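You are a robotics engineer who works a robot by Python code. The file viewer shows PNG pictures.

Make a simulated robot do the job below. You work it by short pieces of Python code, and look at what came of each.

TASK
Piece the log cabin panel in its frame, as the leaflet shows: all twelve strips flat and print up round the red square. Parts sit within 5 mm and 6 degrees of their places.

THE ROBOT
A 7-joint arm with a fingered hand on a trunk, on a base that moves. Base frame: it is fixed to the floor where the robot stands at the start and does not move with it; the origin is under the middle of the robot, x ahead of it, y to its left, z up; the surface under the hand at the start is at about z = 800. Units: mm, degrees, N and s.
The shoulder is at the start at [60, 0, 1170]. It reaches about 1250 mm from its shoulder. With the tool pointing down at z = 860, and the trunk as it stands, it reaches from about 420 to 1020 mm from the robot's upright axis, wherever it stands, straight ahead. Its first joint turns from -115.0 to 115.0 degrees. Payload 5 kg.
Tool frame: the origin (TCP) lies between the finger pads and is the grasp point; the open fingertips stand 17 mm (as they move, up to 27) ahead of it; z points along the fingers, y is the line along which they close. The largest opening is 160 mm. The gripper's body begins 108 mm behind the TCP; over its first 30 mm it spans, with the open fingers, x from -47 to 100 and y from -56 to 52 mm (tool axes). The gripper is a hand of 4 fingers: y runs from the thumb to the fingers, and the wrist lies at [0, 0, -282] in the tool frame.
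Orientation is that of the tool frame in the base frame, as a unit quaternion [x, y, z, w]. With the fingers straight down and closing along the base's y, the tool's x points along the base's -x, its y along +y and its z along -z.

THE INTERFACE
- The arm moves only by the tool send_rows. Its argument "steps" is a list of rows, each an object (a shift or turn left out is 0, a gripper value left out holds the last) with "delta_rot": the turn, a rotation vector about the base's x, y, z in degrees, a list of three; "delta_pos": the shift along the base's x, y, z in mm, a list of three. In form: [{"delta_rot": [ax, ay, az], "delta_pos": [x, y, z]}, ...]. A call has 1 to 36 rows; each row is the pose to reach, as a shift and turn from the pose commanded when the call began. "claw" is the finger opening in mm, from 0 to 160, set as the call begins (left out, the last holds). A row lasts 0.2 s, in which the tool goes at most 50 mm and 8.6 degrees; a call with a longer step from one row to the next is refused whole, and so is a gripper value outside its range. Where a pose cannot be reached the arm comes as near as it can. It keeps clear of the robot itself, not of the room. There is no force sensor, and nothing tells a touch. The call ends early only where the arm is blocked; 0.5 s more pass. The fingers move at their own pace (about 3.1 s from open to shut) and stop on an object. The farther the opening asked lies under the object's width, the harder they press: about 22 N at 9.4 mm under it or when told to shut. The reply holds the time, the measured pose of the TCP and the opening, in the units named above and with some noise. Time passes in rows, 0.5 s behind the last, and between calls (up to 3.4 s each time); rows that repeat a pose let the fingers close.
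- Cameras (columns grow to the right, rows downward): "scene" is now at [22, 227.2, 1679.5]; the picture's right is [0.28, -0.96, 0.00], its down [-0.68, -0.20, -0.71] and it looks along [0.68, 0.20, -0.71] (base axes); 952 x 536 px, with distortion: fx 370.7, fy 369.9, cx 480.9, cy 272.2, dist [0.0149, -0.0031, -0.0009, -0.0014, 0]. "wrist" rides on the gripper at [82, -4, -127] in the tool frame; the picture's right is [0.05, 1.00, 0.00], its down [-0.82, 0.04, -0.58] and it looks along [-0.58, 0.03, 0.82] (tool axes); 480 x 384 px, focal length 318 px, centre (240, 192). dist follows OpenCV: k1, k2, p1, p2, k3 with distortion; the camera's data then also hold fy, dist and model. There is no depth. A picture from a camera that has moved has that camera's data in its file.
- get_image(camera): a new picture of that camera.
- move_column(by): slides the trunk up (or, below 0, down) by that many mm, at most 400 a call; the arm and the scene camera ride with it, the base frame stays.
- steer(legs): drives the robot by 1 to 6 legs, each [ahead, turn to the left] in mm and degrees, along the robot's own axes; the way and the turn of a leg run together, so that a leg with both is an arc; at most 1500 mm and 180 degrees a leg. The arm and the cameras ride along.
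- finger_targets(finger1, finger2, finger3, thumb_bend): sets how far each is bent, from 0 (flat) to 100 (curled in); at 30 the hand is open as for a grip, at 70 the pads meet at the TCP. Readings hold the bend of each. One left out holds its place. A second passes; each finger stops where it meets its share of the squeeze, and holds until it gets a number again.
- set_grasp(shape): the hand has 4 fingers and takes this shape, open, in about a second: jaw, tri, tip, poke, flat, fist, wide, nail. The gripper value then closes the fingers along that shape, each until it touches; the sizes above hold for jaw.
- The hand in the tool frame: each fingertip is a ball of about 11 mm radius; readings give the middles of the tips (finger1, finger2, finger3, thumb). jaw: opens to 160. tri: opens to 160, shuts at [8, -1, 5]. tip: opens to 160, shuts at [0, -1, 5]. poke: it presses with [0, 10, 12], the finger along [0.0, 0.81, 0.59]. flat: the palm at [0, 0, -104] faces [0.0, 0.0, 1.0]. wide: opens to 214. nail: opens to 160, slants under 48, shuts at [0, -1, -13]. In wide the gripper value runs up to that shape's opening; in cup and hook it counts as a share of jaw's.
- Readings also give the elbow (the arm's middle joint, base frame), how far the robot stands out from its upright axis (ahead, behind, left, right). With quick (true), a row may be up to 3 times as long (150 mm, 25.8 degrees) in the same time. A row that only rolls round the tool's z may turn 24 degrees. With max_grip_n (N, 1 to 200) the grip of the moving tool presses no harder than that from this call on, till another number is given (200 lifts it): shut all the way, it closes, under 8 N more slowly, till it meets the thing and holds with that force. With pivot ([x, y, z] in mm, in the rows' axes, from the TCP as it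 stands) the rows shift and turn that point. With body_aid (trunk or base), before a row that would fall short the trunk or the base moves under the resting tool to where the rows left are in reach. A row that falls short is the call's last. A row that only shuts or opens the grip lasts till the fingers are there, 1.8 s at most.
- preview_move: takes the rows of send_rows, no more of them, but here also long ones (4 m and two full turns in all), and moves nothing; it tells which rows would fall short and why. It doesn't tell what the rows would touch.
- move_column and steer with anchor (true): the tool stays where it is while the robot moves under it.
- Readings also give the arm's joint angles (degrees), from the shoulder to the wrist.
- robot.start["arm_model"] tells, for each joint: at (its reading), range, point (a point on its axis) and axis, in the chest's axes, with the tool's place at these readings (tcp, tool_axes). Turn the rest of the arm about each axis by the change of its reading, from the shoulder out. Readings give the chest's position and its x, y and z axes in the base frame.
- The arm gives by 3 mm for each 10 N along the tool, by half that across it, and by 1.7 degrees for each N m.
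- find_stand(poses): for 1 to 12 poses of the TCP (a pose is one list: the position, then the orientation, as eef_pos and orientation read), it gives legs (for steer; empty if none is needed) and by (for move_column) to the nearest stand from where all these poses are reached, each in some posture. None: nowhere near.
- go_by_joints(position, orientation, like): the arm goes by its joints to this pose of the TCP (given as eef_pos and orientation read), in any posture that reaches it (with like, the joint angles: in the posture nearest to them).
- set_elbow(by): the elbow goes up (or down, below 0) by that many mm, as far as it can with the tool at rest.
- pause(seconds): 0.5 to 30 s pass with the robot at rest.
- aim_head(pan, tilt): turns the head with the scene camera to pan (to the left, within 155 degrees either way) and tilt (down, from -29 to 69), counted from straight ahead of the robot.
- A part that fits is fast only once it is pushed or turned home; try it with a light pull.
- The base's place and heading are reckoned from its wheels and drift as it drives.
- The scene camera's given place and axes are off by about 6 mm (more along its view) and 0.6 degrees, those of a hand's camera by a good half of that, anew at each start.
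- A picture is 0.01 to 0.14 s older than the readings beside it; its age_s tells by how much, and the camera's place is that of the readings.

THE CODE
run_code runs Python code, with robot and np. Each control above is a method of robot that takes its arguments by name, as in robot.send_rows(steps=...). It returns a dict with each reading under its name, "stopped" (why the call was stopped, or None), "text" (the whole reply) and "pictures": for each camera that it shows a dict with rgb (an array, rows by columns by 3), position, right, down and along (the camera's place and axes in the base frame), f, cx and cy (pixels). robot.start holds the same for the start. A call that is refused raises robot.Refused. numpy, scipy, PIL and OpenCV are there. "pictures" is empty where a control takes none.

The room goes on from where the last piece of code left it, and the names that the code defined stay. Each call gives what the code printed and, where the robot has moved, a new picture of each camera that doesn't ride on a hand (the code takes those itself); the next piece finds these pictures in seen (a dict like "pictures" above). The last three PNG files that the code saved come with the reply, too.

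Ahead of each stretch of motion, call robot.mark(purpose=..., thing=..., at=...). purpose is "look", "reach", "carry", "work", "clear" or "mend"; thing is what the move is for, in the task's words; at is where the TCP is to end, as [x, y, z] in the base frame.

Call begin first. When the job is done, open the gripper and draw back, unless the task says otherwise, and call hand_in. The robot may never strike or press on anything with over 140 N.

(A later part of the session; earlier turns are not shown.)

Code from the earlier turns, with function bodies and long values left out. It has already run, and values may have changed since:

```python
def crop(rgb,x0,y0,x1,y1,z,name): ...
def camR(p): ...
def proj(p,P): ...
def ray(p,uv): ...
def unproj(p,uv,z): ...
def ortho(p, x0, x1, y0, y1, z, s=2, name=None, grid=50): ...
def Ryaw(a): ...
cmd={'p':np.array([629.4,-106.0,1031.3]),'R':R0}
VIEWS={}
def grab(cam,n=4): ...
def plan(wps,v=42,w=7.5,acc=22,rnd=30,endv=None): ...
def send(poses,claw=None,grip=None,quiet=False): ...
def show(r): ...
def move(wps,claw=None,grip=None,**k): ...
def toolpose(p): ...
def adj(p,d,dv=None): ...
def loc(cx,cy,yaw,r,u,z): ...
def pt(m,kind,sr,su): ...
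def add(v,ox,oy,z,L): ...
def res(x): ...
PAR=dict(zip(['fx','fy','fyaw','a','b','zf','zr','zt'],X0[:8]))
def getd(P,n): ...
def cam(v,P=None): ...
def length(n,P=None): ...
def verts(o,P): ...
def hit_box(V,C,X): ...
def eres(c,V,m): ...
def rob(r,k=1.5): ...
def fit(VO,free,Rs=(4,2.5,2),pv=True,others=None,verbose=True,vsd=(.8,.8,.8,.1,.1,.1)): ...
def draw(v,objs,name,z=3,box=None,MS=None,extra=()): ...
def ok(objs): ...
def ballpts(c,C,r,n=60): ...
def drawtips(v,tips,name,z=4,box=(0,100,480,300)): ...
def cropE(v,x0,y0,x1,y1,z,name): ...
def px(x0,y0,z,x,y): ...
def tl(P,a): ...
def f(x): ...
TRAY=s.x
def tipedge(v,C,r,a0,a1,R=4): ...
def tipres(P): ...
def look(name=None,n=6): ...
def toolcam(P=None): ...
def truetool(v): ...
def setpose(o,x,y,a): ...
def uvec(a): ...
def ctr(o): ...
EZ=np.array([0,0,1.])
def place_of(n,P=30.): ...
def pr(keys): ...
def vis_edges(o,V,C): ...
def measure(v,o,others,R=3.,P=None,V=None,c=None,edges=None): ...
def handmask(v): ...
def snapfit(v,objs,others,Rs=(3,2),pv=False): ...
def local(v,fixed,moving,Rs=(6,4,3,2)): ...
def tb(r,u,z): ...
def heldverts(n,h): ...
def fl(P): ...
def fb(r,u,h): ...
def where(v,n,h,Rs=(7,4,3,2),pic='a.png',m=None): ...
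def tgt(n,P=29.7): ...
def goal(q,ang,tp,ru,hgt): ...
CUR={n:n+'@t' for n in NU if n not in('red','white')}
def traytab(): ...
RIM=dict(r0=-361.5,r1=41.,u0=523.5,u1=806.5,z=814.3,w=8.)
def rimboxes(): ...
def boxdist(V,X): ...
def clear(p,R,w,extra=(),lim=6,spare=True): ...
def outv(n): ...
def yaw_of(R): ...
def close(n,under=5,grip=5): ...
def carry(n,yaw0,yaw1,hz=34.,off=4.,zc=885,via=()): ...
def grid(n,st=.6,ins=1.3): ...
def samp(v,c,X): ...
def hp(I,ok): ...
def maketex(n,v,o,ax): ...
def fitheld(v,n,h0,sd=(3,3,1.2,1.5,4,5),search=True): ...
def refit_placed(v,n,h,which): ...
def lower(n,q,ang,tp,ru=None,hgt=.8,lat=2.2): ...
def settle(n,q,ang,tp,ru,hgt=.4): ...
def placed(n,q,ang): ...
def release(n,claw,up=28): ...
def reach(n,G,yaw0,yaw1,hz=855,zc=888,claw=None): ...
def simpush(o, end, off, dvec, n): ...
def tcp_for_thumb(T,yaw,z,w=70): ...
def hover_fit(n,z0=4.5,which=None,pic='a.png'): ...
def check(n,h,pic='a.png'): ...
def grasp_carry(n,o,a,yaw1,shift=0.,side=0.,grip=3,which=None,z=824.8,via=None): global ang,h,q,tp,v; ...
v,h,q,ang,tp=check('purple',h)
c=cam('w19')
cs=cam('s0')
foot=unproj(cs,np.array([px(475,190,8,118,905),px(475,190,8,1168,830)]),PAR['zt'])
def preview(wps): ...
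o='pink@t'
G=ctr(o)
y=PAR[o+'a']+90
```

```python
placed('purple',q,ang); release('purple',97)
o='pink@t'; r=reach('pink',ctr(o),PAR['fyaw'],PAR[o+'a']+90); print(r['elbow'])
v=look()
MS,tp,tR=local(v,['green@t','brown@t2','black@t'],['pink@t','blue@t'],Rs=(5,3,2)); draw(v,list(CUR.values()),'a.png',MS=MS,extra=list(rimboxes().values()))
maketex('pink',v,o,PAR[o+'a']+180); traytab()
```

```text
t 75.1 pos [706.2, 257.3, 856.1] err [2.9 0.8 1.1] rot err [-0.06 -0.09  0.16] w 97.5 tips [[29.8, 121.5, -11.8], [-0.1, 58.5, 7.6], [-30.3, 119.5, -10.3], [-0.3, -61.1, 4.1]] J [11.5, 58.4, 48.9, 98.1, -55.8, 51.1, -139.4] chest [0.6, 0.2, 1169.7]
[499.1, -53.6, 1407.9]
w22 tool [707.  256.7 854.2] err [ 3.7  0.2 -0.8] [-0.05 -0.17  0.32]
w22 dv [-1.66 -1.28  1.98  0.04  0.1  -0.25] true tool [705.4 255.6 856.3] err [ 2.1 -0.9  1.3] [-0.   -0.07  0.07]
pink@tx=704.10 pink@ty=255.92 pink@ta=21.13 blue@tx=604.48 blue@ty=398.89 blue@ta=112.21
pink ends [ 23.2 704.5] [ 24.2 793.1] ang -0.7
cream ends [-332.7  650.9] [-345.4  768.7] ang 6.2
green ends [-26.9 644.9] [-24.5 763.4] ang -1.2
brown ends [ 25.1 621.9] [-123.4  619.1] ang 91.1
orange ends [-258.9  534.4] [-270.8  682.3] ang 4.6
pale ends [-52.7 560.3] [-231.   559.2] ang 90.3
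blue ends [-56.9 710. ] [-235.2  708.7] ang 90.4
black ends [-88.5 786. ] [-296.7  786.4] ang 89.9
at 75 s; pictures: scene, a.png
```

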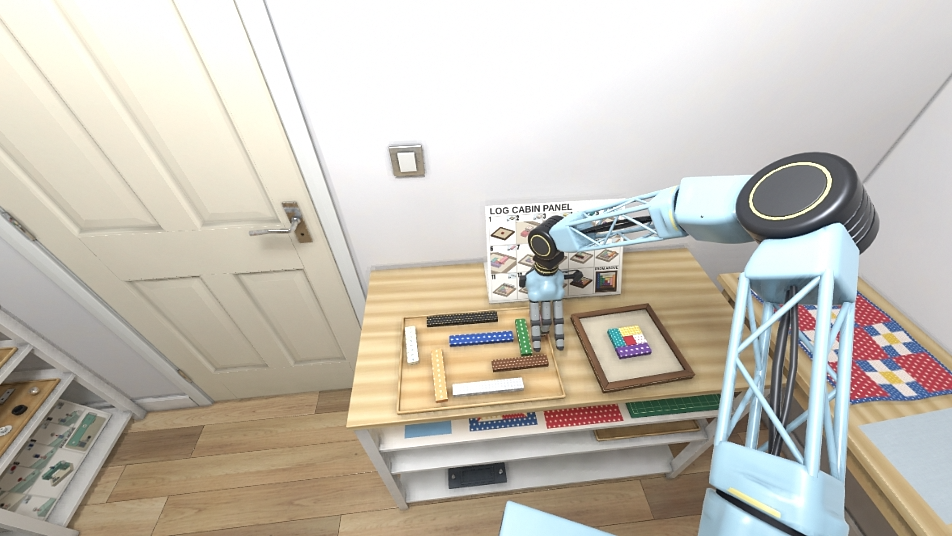

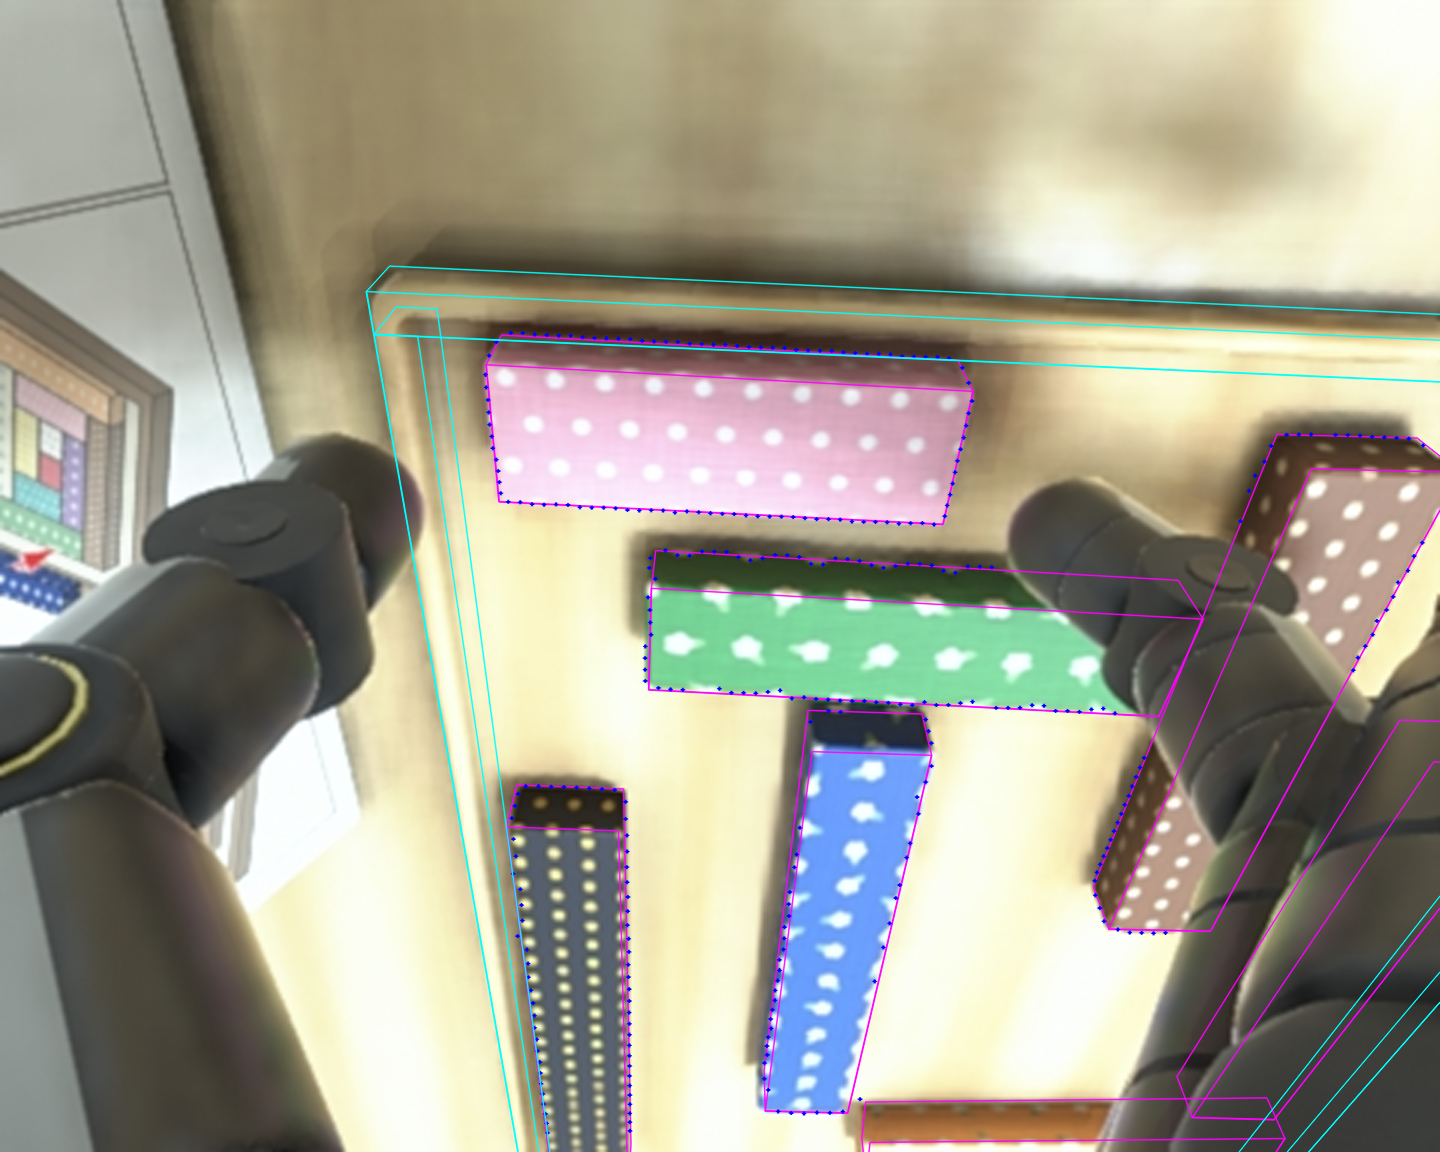

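```python
RIM.update(r1=43.,u1=808.)
def rake(n,o,ax,dist,w,err,zr=831.6,zg=824.8):
    """thumb pushes the strip along ax (the tool's y) by dist, then the hand centres on it and sinks"""
    u=uvec(ax); Rw=Ryaw(ax-90); c0=ctr(o); S=c0-u*(length(n)/2+9.9+3)+u*(w/2+13)-err; E=S+u*(3+dist); G=c0+u*dist-err
    rows=[(S+EZ*(zr+15),Rw),(S+EZ*(zr+5.5),Rw),(S+u*.5+EZ*(zr+.8),Rw)]
    k=max(2,int(np.ceil((dist+3)/7))); rows+=[(S+(E-S)*f+EZ*zr,Rw) for f in np.linspace(0,1,k+1)[1:]]
    rows+=[(E+(G-E)*.6+EZ*(zr-1.2),Rw),(G+EZ*(zg+2),Rw),(G+EZ*zg,Rw)]
    r=send(rows); setpose(o+'r',*(c0+u*dist)[:2],PAR[o+'a']); CUR[n]=o+'r'; return r
r=rake('pink','pink@t',PAR['pink@ta']+180,15,97,(tp-cmd['p'])*[.7,.7,0],zr=831.2,zg=824.3)
v=look(); MS,tp,tR=local(v,['green@t','brown@t2','black@t','blue@t'],['pink@tr'],Rs=(7,4,2)); draw(v,list(CUR.values()),'a.png',MS=MS)
print(tR.inv().apply(verts('pink@tr',PAR)[:4]-tp).round(1))
```

```text
t 77.4 pos [688.5, 252.1, 823.1] err [-0.1  0.9 -1.2] rot err [ 0.06  0.09 -0.2 ] w 97.5 tips [[29.8, 121.5, -11.8], [-0.1, 58.5, 7.6], [-30.3, 119.5, -10.3], [-0.3, -61.1, 4.1]] J [10.9, 59.2, 46.6, 100.6, -57.7, 47.6, -136.6] chest [0.6, 0.2, 1169.7]
w23 tool [689.1 251.6 824.2] err [ 0.5  0.4 -0.1] [-0.11 -0.01 -0.13]
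w23 dv [-1.5  -1.02  0.95  0.19 -0.11 -0.01] true tool [687.8 250.9 825.3] err [-0.8 -0.2  1. ] [ 0.09 -0.12 -0.14]
pink@trx=687.27 pink@try=249.59 pink@tra=21.49
[[-13.   45.5   4.9]
 [ 15.9  45.2   4.9]
 [ 15.1 -43.4   5.1]
 [-13.8 -43.2   5.1]]
at 77 s; pictures: scene, a.png
```

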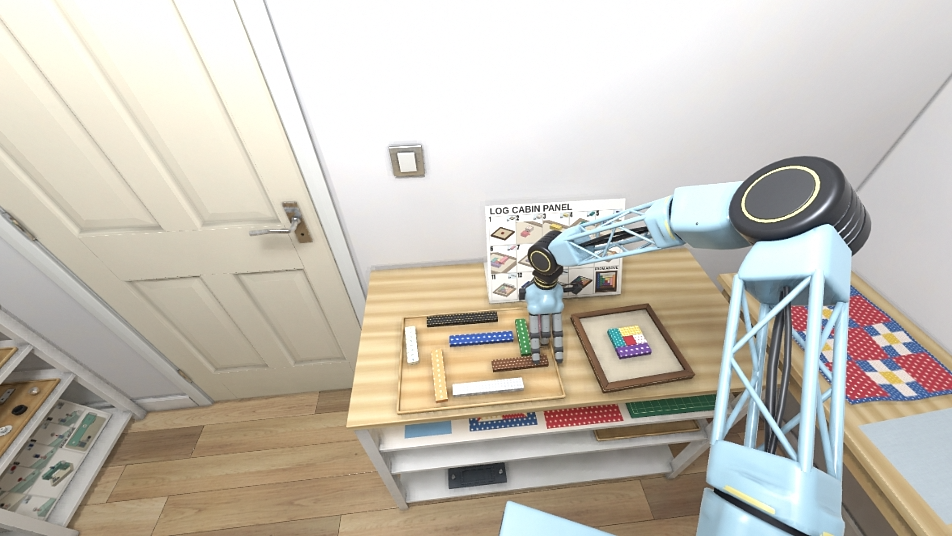

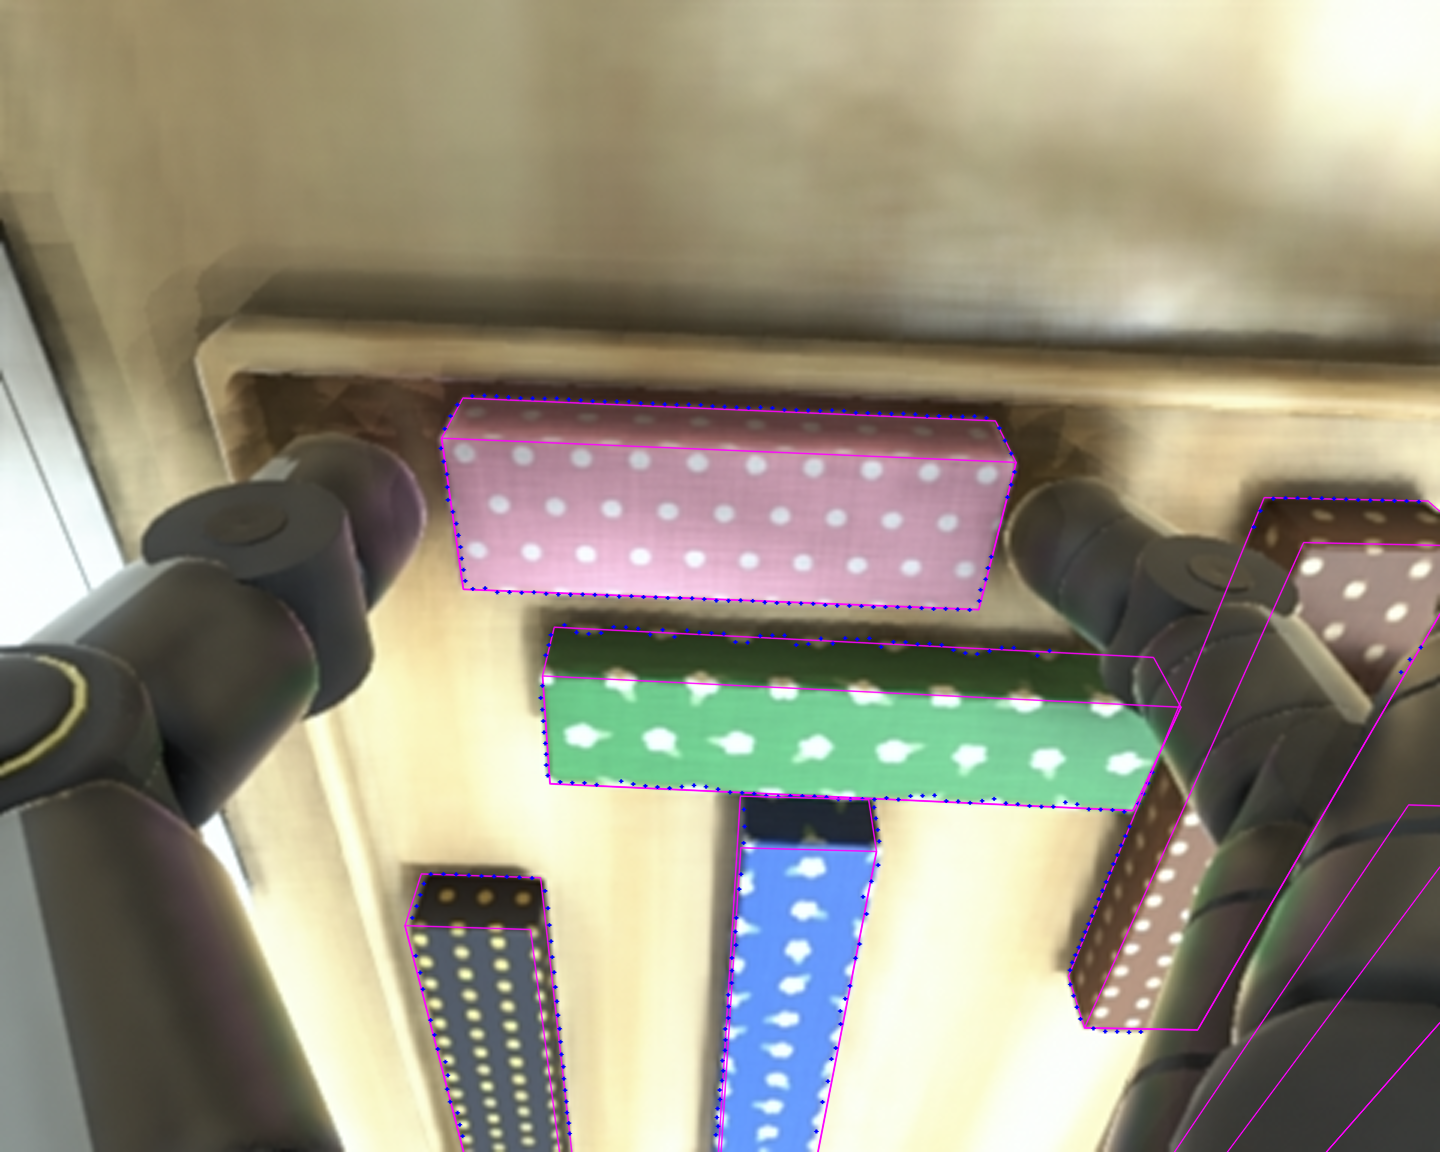

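```python
maketex('pink',v,'pink@tr',PAR['pink@tra']+180)
if close('pink',under=5,grip=3):
    del CUR['pink']; carry('pink',PAR['pink@ta']+90,PAR['fyaw']+90); v,h,q,ang,tp=hover_fit('pink',z0=5,which=['purple@f','teal@f','yellow@f'])
```

```text
t 78.7 pos [688.2, 252.6, 823.3] err [-0.4  1.4 -1. ] rot err [ 0.06  0.09 -0.1 ] w 86.8 tips [[29.7, 116.9, -8.0], [0.4, 53.2, 6.4], [-30.0, 116.3, -7.0], [-0.1, -56.9, 4.1]] J [10.9, 59.2, 46.6, 100.6, -57.7, 47.7, -136.7] chest [0.6, 0.2, 1169.7]
t 81.6 pos [729.6, -53.8, 853.0] err [2.1 2.9 0.8] rot err [-0.1   0.06 -0.2 ] w 86.5 tips [[29.3, 109.6, -4.3], [0.4, 53.2, 6.4], [-30.2, 110.8, -4.0], [-0.2, -56.5, 3.4]] J [39.1, 57.2, 49.0, 102.0, -56.8, 49.4, -168.0] chest [0.4, 0.0, 1169.6]
w24 tool [729.9 -54.8 852.6] err [2.4 2.  0.4] [-0.17 -0.04 -0.14]
held [ 1.35 -0.79  5.09  0.04  0.25 -0.43] ncc 0.83 sd [0.16 0.06 0.25 0.44 0.78 0.27]
w24 dv [-2.08 -0.2   0.12  0.19 -0.14 -0.06] err [0.7 2.2 0.6] | piece r,u [63.16  2.39] angle 0.22 bottom [15.4 15.5 15.2 15.1]
   purple@f [ -1.62 -29.54] -0.13
   teal@f [-29.27  15.71] -1.3
   yellow@f [15.81 29.72] -0.33
w24 dv [-2.39  0.3   0.3   0.13 -0.16 -0.1 ] err [0.5 2.6 0.7] | piece r,u [62.71  2.35] angle 0.19 bottom [15.5 15.7 15.3 15.2]
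at 82 s; pictures: scene, a.png
```

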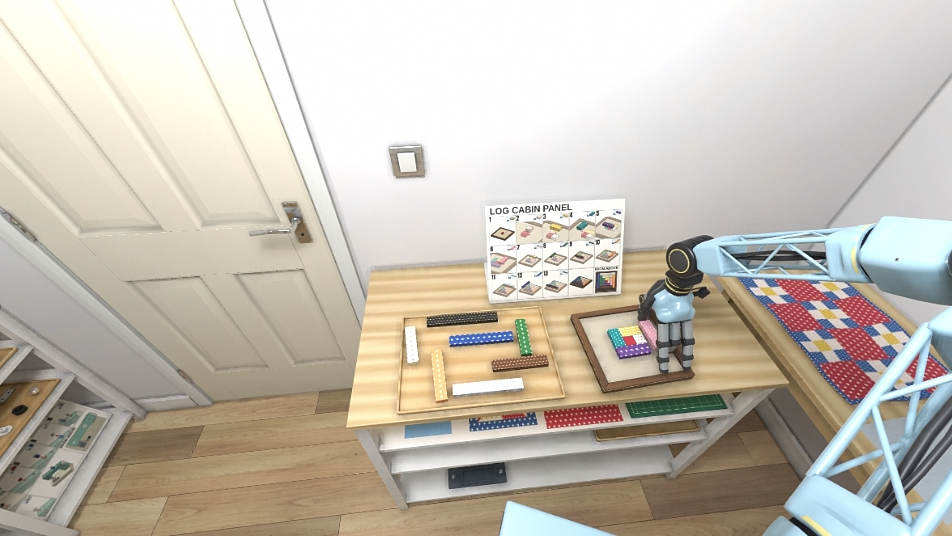

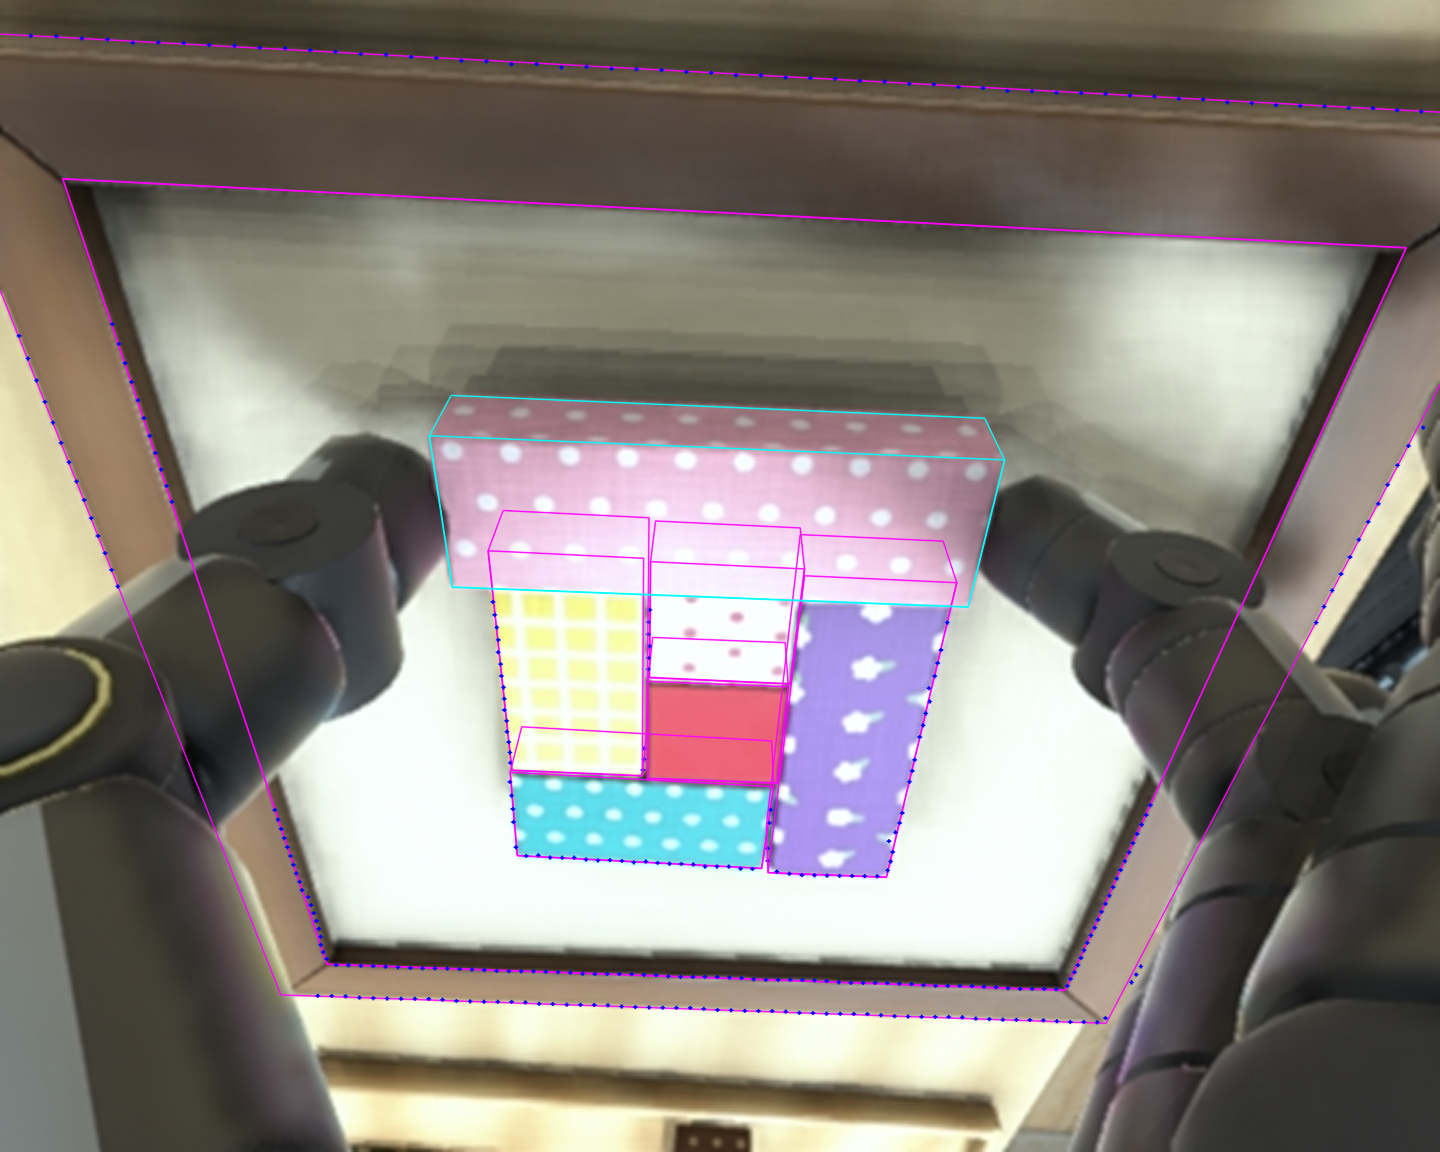

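```python
r=lower('pink',q,ang,tp,ru=(59.0,0.0),hgt=.2,lat=3.5)
v,h,q,ang,tp=check('pink',h)
```

```text
t 82.7 pos [724.1, -56.5, 836.7] err [ 0.3 -2.1 -0.3] rot err [-0.1   0.06 -0.02] w 86.5 tips [[29.3, 109.6, -4.3], [0.4, 53.2, 6.4], [-30.2, 110.8, -4.0], [-0.2, -56.5, 3.4]] J [38.6, 57.9, 47.8, 102.5, -58.0, 48.0, -167.1] chest [0.3, -0.1, 1169.6]
w25 tool [724.1 -53.6 838. ] err [0.4 0.8 1. ] [-0.06 -0.    0.1 ]
held [ 1.32 -0.8   5.15  0.01  0.31 -0.45] ncc 0.79 sd [0.16 0.06 0.24 0.39 0.76 0.25]
w25 dv [-0.98 -1.37 -0.45 -0.01 -0.29 -0.19] err [ 0.3 -0.5  0.4] | piece r,u [61.64 -1.48] angle 0.18 bottom [-0.2  0.1 -0.3 -0.5]
at 83 s; pictures: scene, a.png
```

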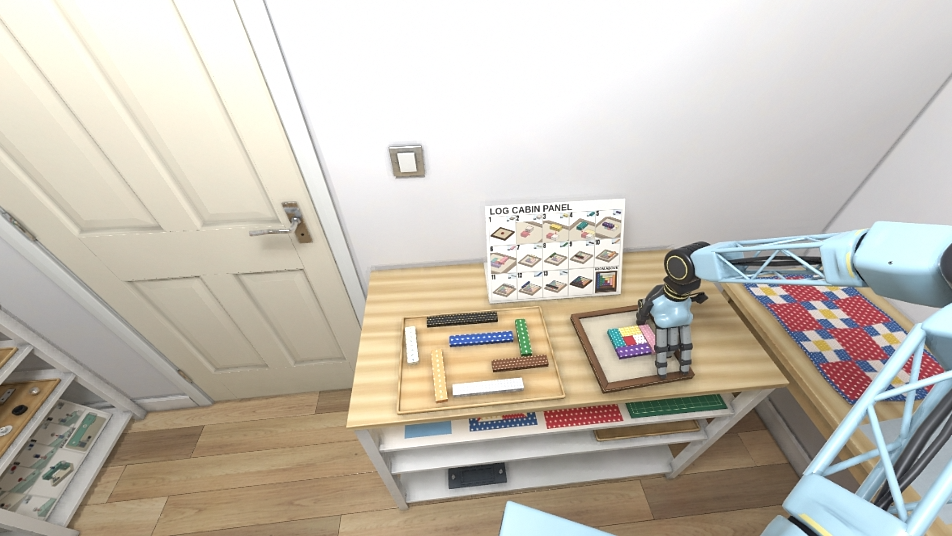

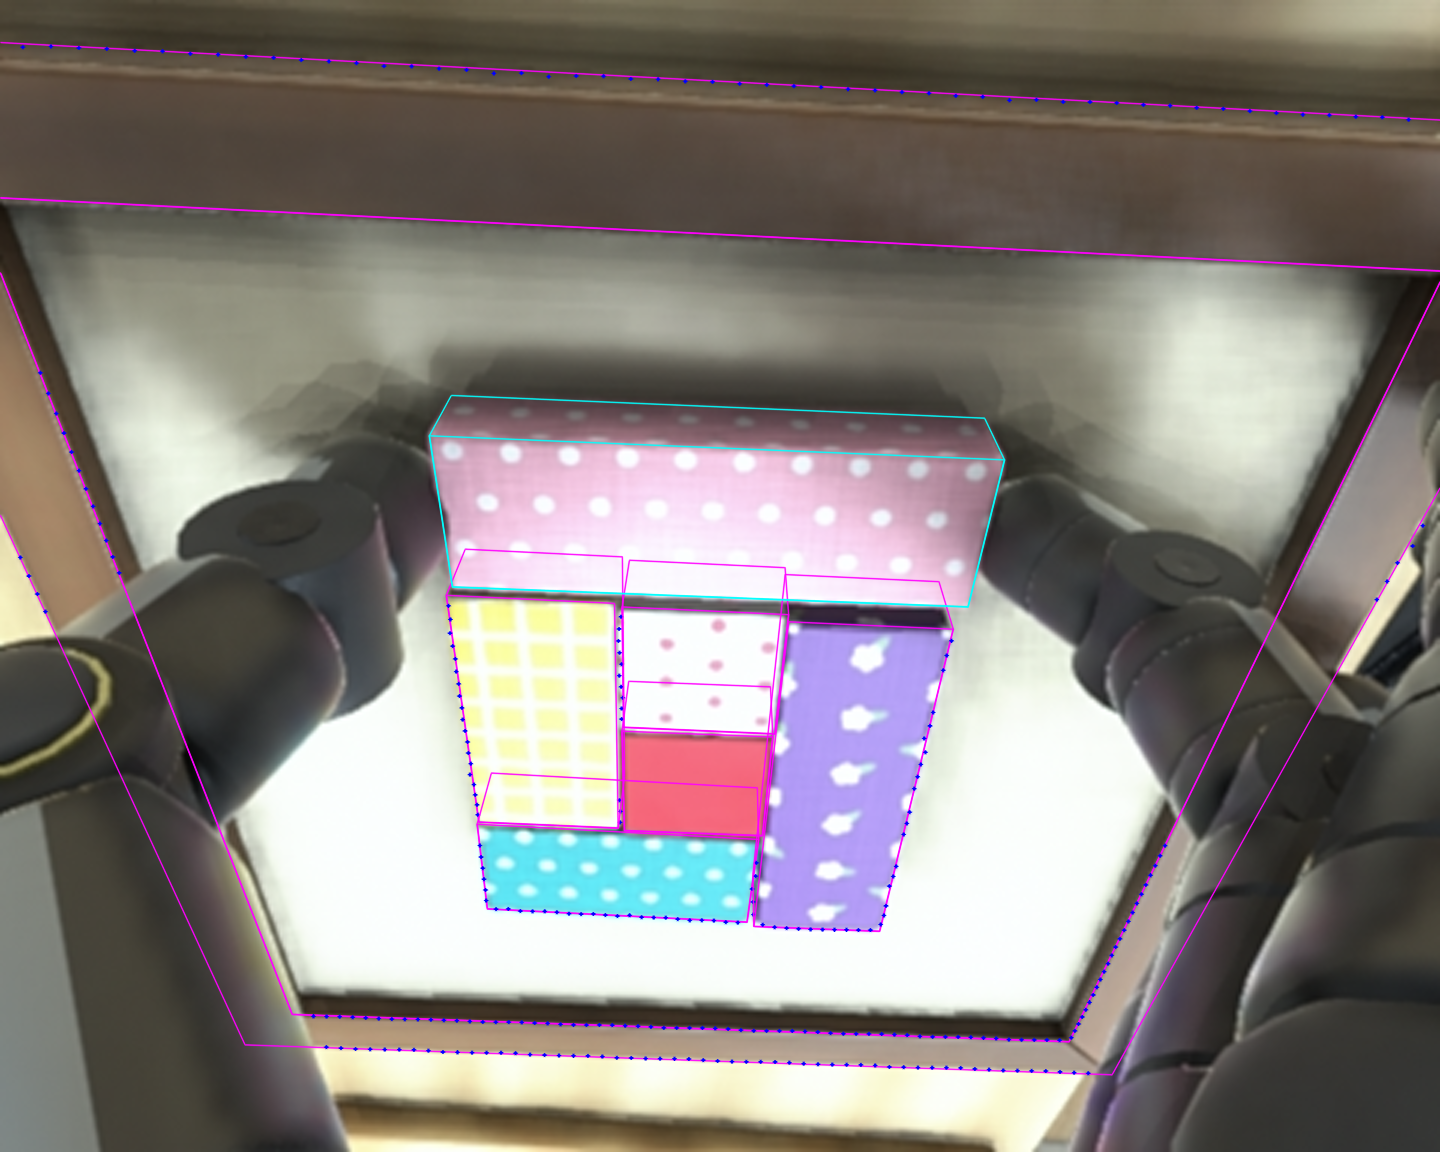

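```python
def nudge(n,q,ang,tp,ru,hgt=.5):
    P1,R1=goal(q,ang,tp,np.array(ru),hgt); return send([(P1,R1)],quiet=True)
nudge('pink',q,ang,tp,(58.9,0.0),.5); v,h,q,ang,tp=check('pink',h)
```

```text
w26 tool [726.6 -52.  839.2] err [ 2.7 -0.7  1.5] [-0.05 -0.1   0.24]
held [ 1.31 -0.8   5.14 -0.01  0.44 -0.45] ncc 0.83 sd [0.16 0.06 0.24 0.39 0.73 0.24]
w26 dv [-2.89 -0.86 -0.96  0.12 -0.19 -0.29] err [ 0.6 -1.2  0.5] | piece r,u [5.965e+01 3.000e-02] angle 0.03 bottom [0.8 1.  0.6 0.3]
at 83 s; pictures: scene, a.png
```

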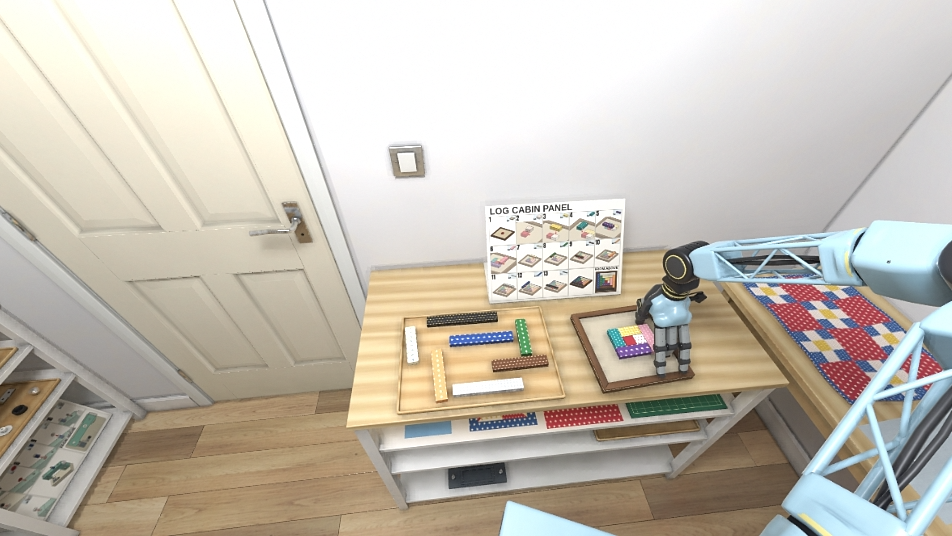

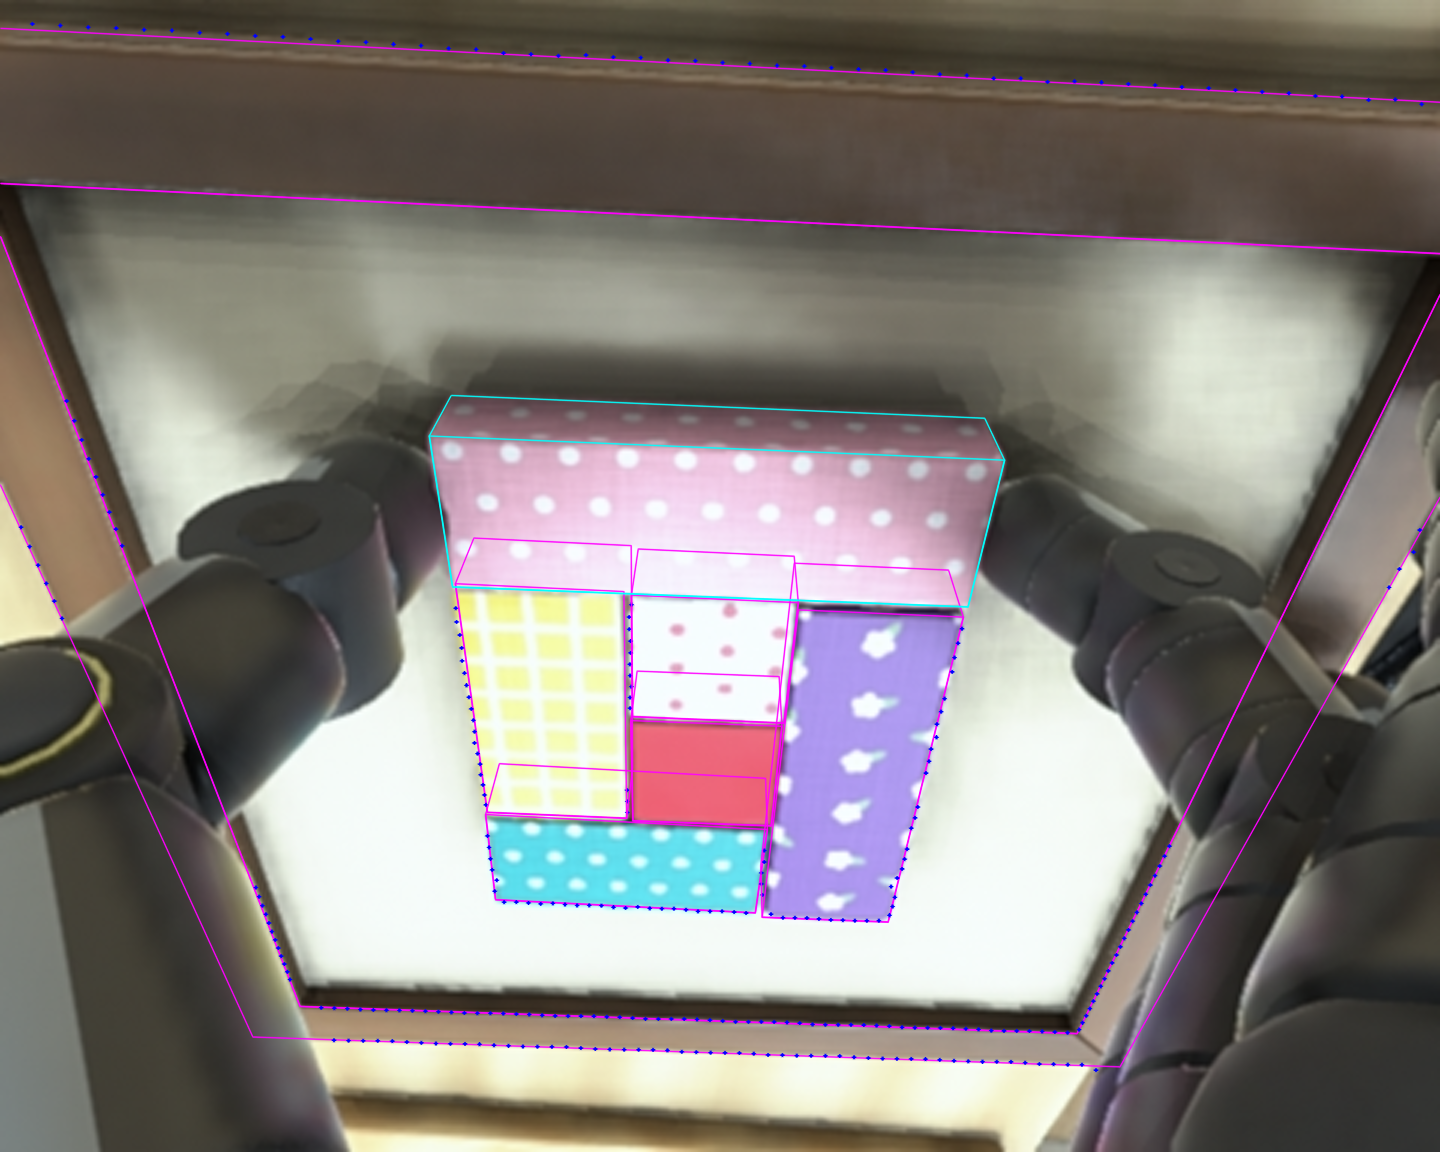

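```python
placed('pink',q,ang); release('pink',97)
o='cream@t'; r=reach('cream',ctr(o),PAR['fyaw']+90,PAR[o+'a']+90,claw=127)
v=look()
MS,tp,tR=local(v,['black@t','orange@t'],['cream@t'],Rs=(6,4,3,2)); draw(v,list(CUR.values()),'a.png',MS=MS,extra=list(rimboxes().values()))
maketex('cream',v,o,PAR[o+'a']+180); traytab()
sv=CUR.pop('cream'); clear(ctr(o)+EZ*825,Ryaw(PAR[o+'a']+90),127,lim=9,extra=[('s1',[30,112,-3],11),('s3',[-30,112,-3],11)]); CUR['cream']=sv
```

```text
t 89.7 pos [533.9, 578.4, 854.1] err [ 0.6  0.1 -0.9] rot err [ 0.16  0.04 -0.07] w 125.6 tips [[30.1, 125.3, -15.0], [-0.1, 73.5, 5.8], [-30.0, 124.4, -14.4], [0.1, -75.7, 4.4]] J [-20.0, 62.4, 49.4, 88.4, -54.5, 55.6, -121.2] chest [0.2, 1.3, 1168.2]
w27 tool [533.7 579.7 854.2] err [ 0.4  1.4 -0.8] [ 0.13 -0.03  0.  ]
w27 dv [ 1.86 -0.91  0.32 -0.01 -0.01 -0.18] true tool [535.8 578.9 854.5] err [ 2.5  0.6 -0.5] [ 0.11 -0.03 -0.17]
cream@tx=534.70 cream@ty=578.42 cream@ta=27.83
cream ends [-332.4  652.3] [-344.9  770.2] ang 6.0
green ends [-26.9 644.9] [-24.5 763.4] ang -1.2
brown ends [ 25.1 621.9] [-123.4  619.1] ang 91.1
orange ends [-258.9  534.4] [-270.8  682.3] ang 4.6
pale ends [-52.7 560.3] [-231.   559.2] ang 90.3
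blue ends [-56.9 710. ] [-235.2  708.7] ang 90.4
black ends [-88.5 786. ] [-296.7  786.4] ang 89.9
   [-338.6  711.2] 825.0 ['thumb-rimL:5.1', 'thumb-rimF:8.8', 's1-orange:8.6', 's3-rimL:4.3']
at 90 s; pictures: scene, a.png
```

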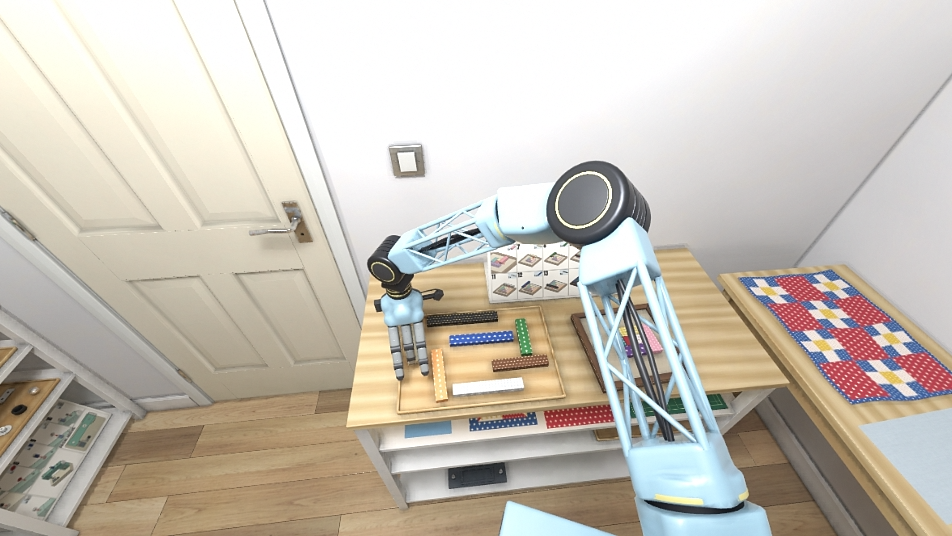

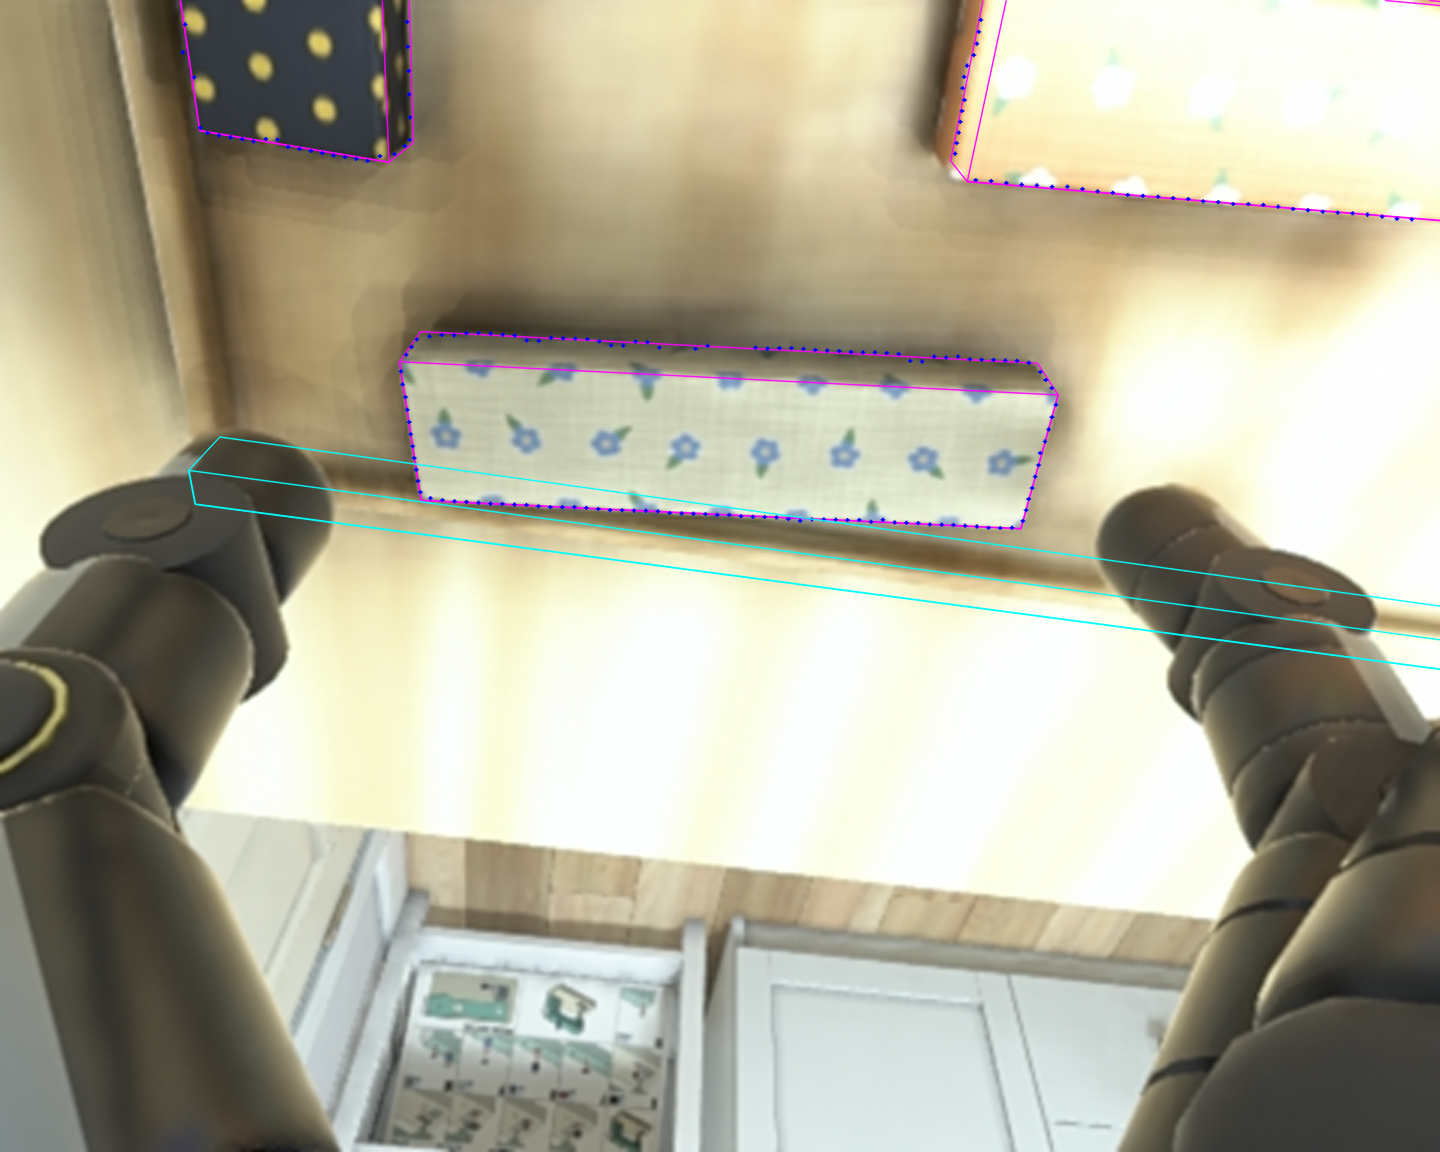

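```python
grasp_carry('cream','cream@t',PAR['cream@ta']+180,PAR['fyaw'],which=['pink@f','teal@f','yellow@f'],z=825.0)
```

```text
t 91.0 pos [534.5, 578.7, 826.1] err [1.6 0.7 1.1] rot err [0.16 0.04 0.06] w 125.6 tips [[30.1, 125.3, -15.0], [-0.1, 73.5, 5.8], [-30.0, 124.4, -14.4], [0.1, -75.7, 4.4]] J [-20.4, 64.6, 48.6, 88.3, -56.6, 54.1, -120.1] chest [0.2, 1.4, 1168.7]
t 92.1 pos [534.8, 578.6, 826.4] err [1.9 0.6 1.4] rot err [ 0.2  -0.12  0.06] w 115.7 tips [[30.3, 117.7, -9.5], [0.3, 66.9, 7.1], [-29.8, 115.8, -7.6], [0.2, -72.5, 4.3]] J [-20.4, 64.6, 48.5, 88.4, -56.6, 54.0, -120.0] chest [0.2, 1.4, 1168.7]
t 96.3 pos [763.2, 14.7, 851.4] err [-0.1  0.1 -0.8] rot err [-0.09 -0.14  0.08] w 112.7 tips [[29.9, 122.2, -13.1], [0.5, 66.8, 6.0], [-30.4, 122.7, -12.9], [0.2, -72.5, 4.3]] J [21.7, 52.2, 32.7, 96.6, -38.8, 43.1, -85.7] chest [0.2, 1.0, 1169.5]
w28 tool [763.5  14.4 851.7] err [ 0.2 -0.3 -0.5] [-0.14 -0.04  0.03]
held [-0.51 -2.3   5.69 -0.51  1.12 -0.08] ncc 0.92 sd [0.19 0.07 0.29 0.46 0.9  0.31]
w28 dv [-1.47 -0.32 -0.    0.08 -0.13  0.16] err [-1.2 -0.2 -0.3] | piece r,u [16.76 62.65] angle 0.26 bottom [13.1 13.6 14.4 13.9]
   pink@f [59.6  -0.82] 0.55
   teal@f [-29.74  15.71] -0.8
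   yellow@f [15.81 29.61] -0.13
w28 dv [-1.41 -0.12  0.19  0.08 -0.01 -0.05] err [-1.2 -0.3 -0.3] | piece r,u [16.8  62.54] angle 0.05 bottom [13.1 13.6 14.5 14. ]
at 96 s; pictures: scene, a.png
```

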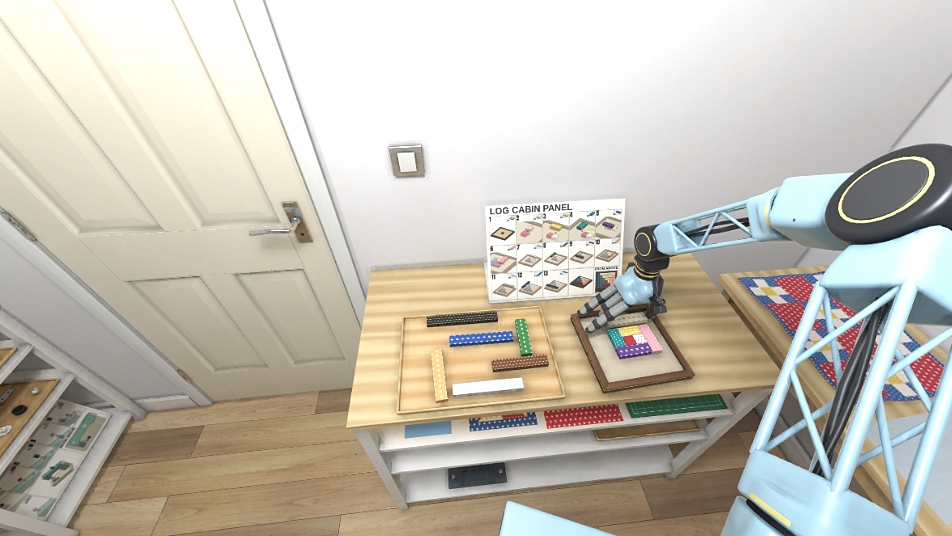

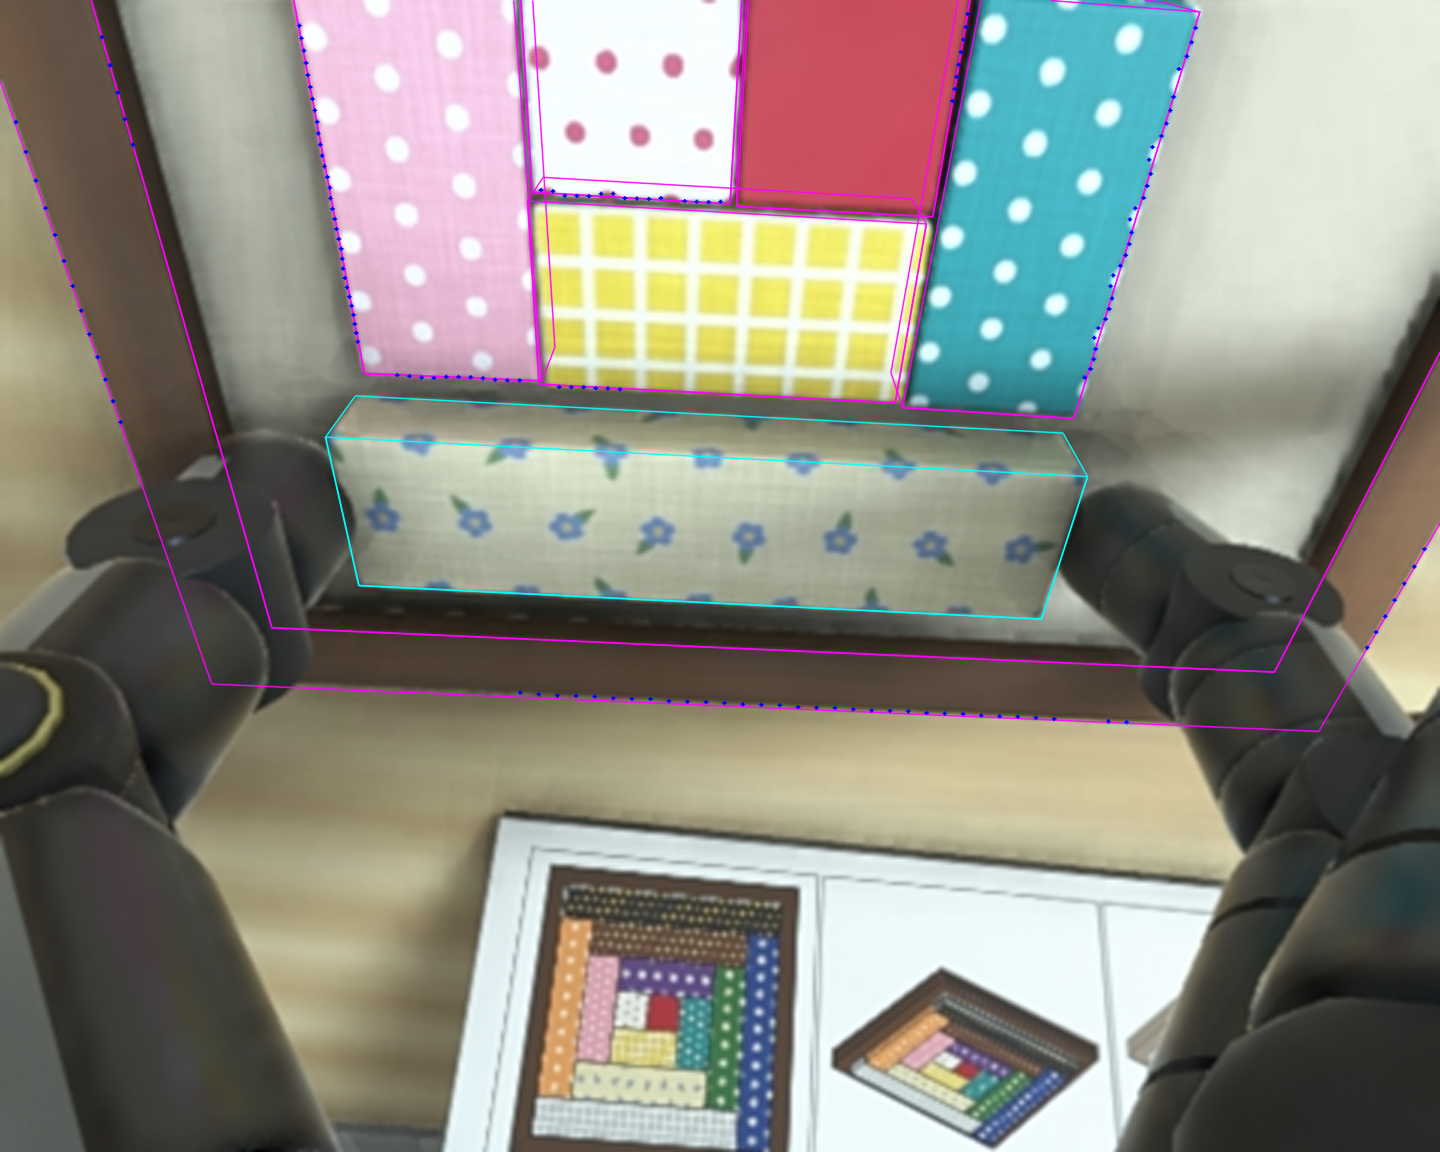

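```python
r=lower('cream',q,ang,tp,ru=(14.8,58.6),hgt=0,lat=3.5)
v,h,q,ang,tp=check('cream',h)
```

```text
t 97.4 pos [760.4, 15.3, 837.2] err [ 1.5  0.6 -1.2] rot err [-0.25  0.06  0.24] w 112.7 tips [[29.9, 122.2, -13.1], [0.5, 66.8, 6.0], [-30.4, 122.7, -12.9], [0.2, -72.5, 4.3]] J [21.1, 52.9, 31.9, 97.0, -39.5, 41.8, -85.0] chest [-0.0, 1.0, 1169.5]
w29 tool [759.6  15.8 839.5] err [0.7 1.1 1.1] [-0.25 -0.13  0.23]
held [-0.54 -2.28  5.68 -0.43  0.32 -0.08] ncc 0.92 sd [0.17 0.07 0.26 0.4  0.85 0.27]
w29 dv [-0.86 -0.66 -0.81  0.04 -0.02  0.05] err [-0.2  0.6  0.3] | piece r,u [14.49 60.02] angle 0.3 bottom [0.4 0.5 0.9 0.7]
at 97 s; pictures: scene, a.png
```

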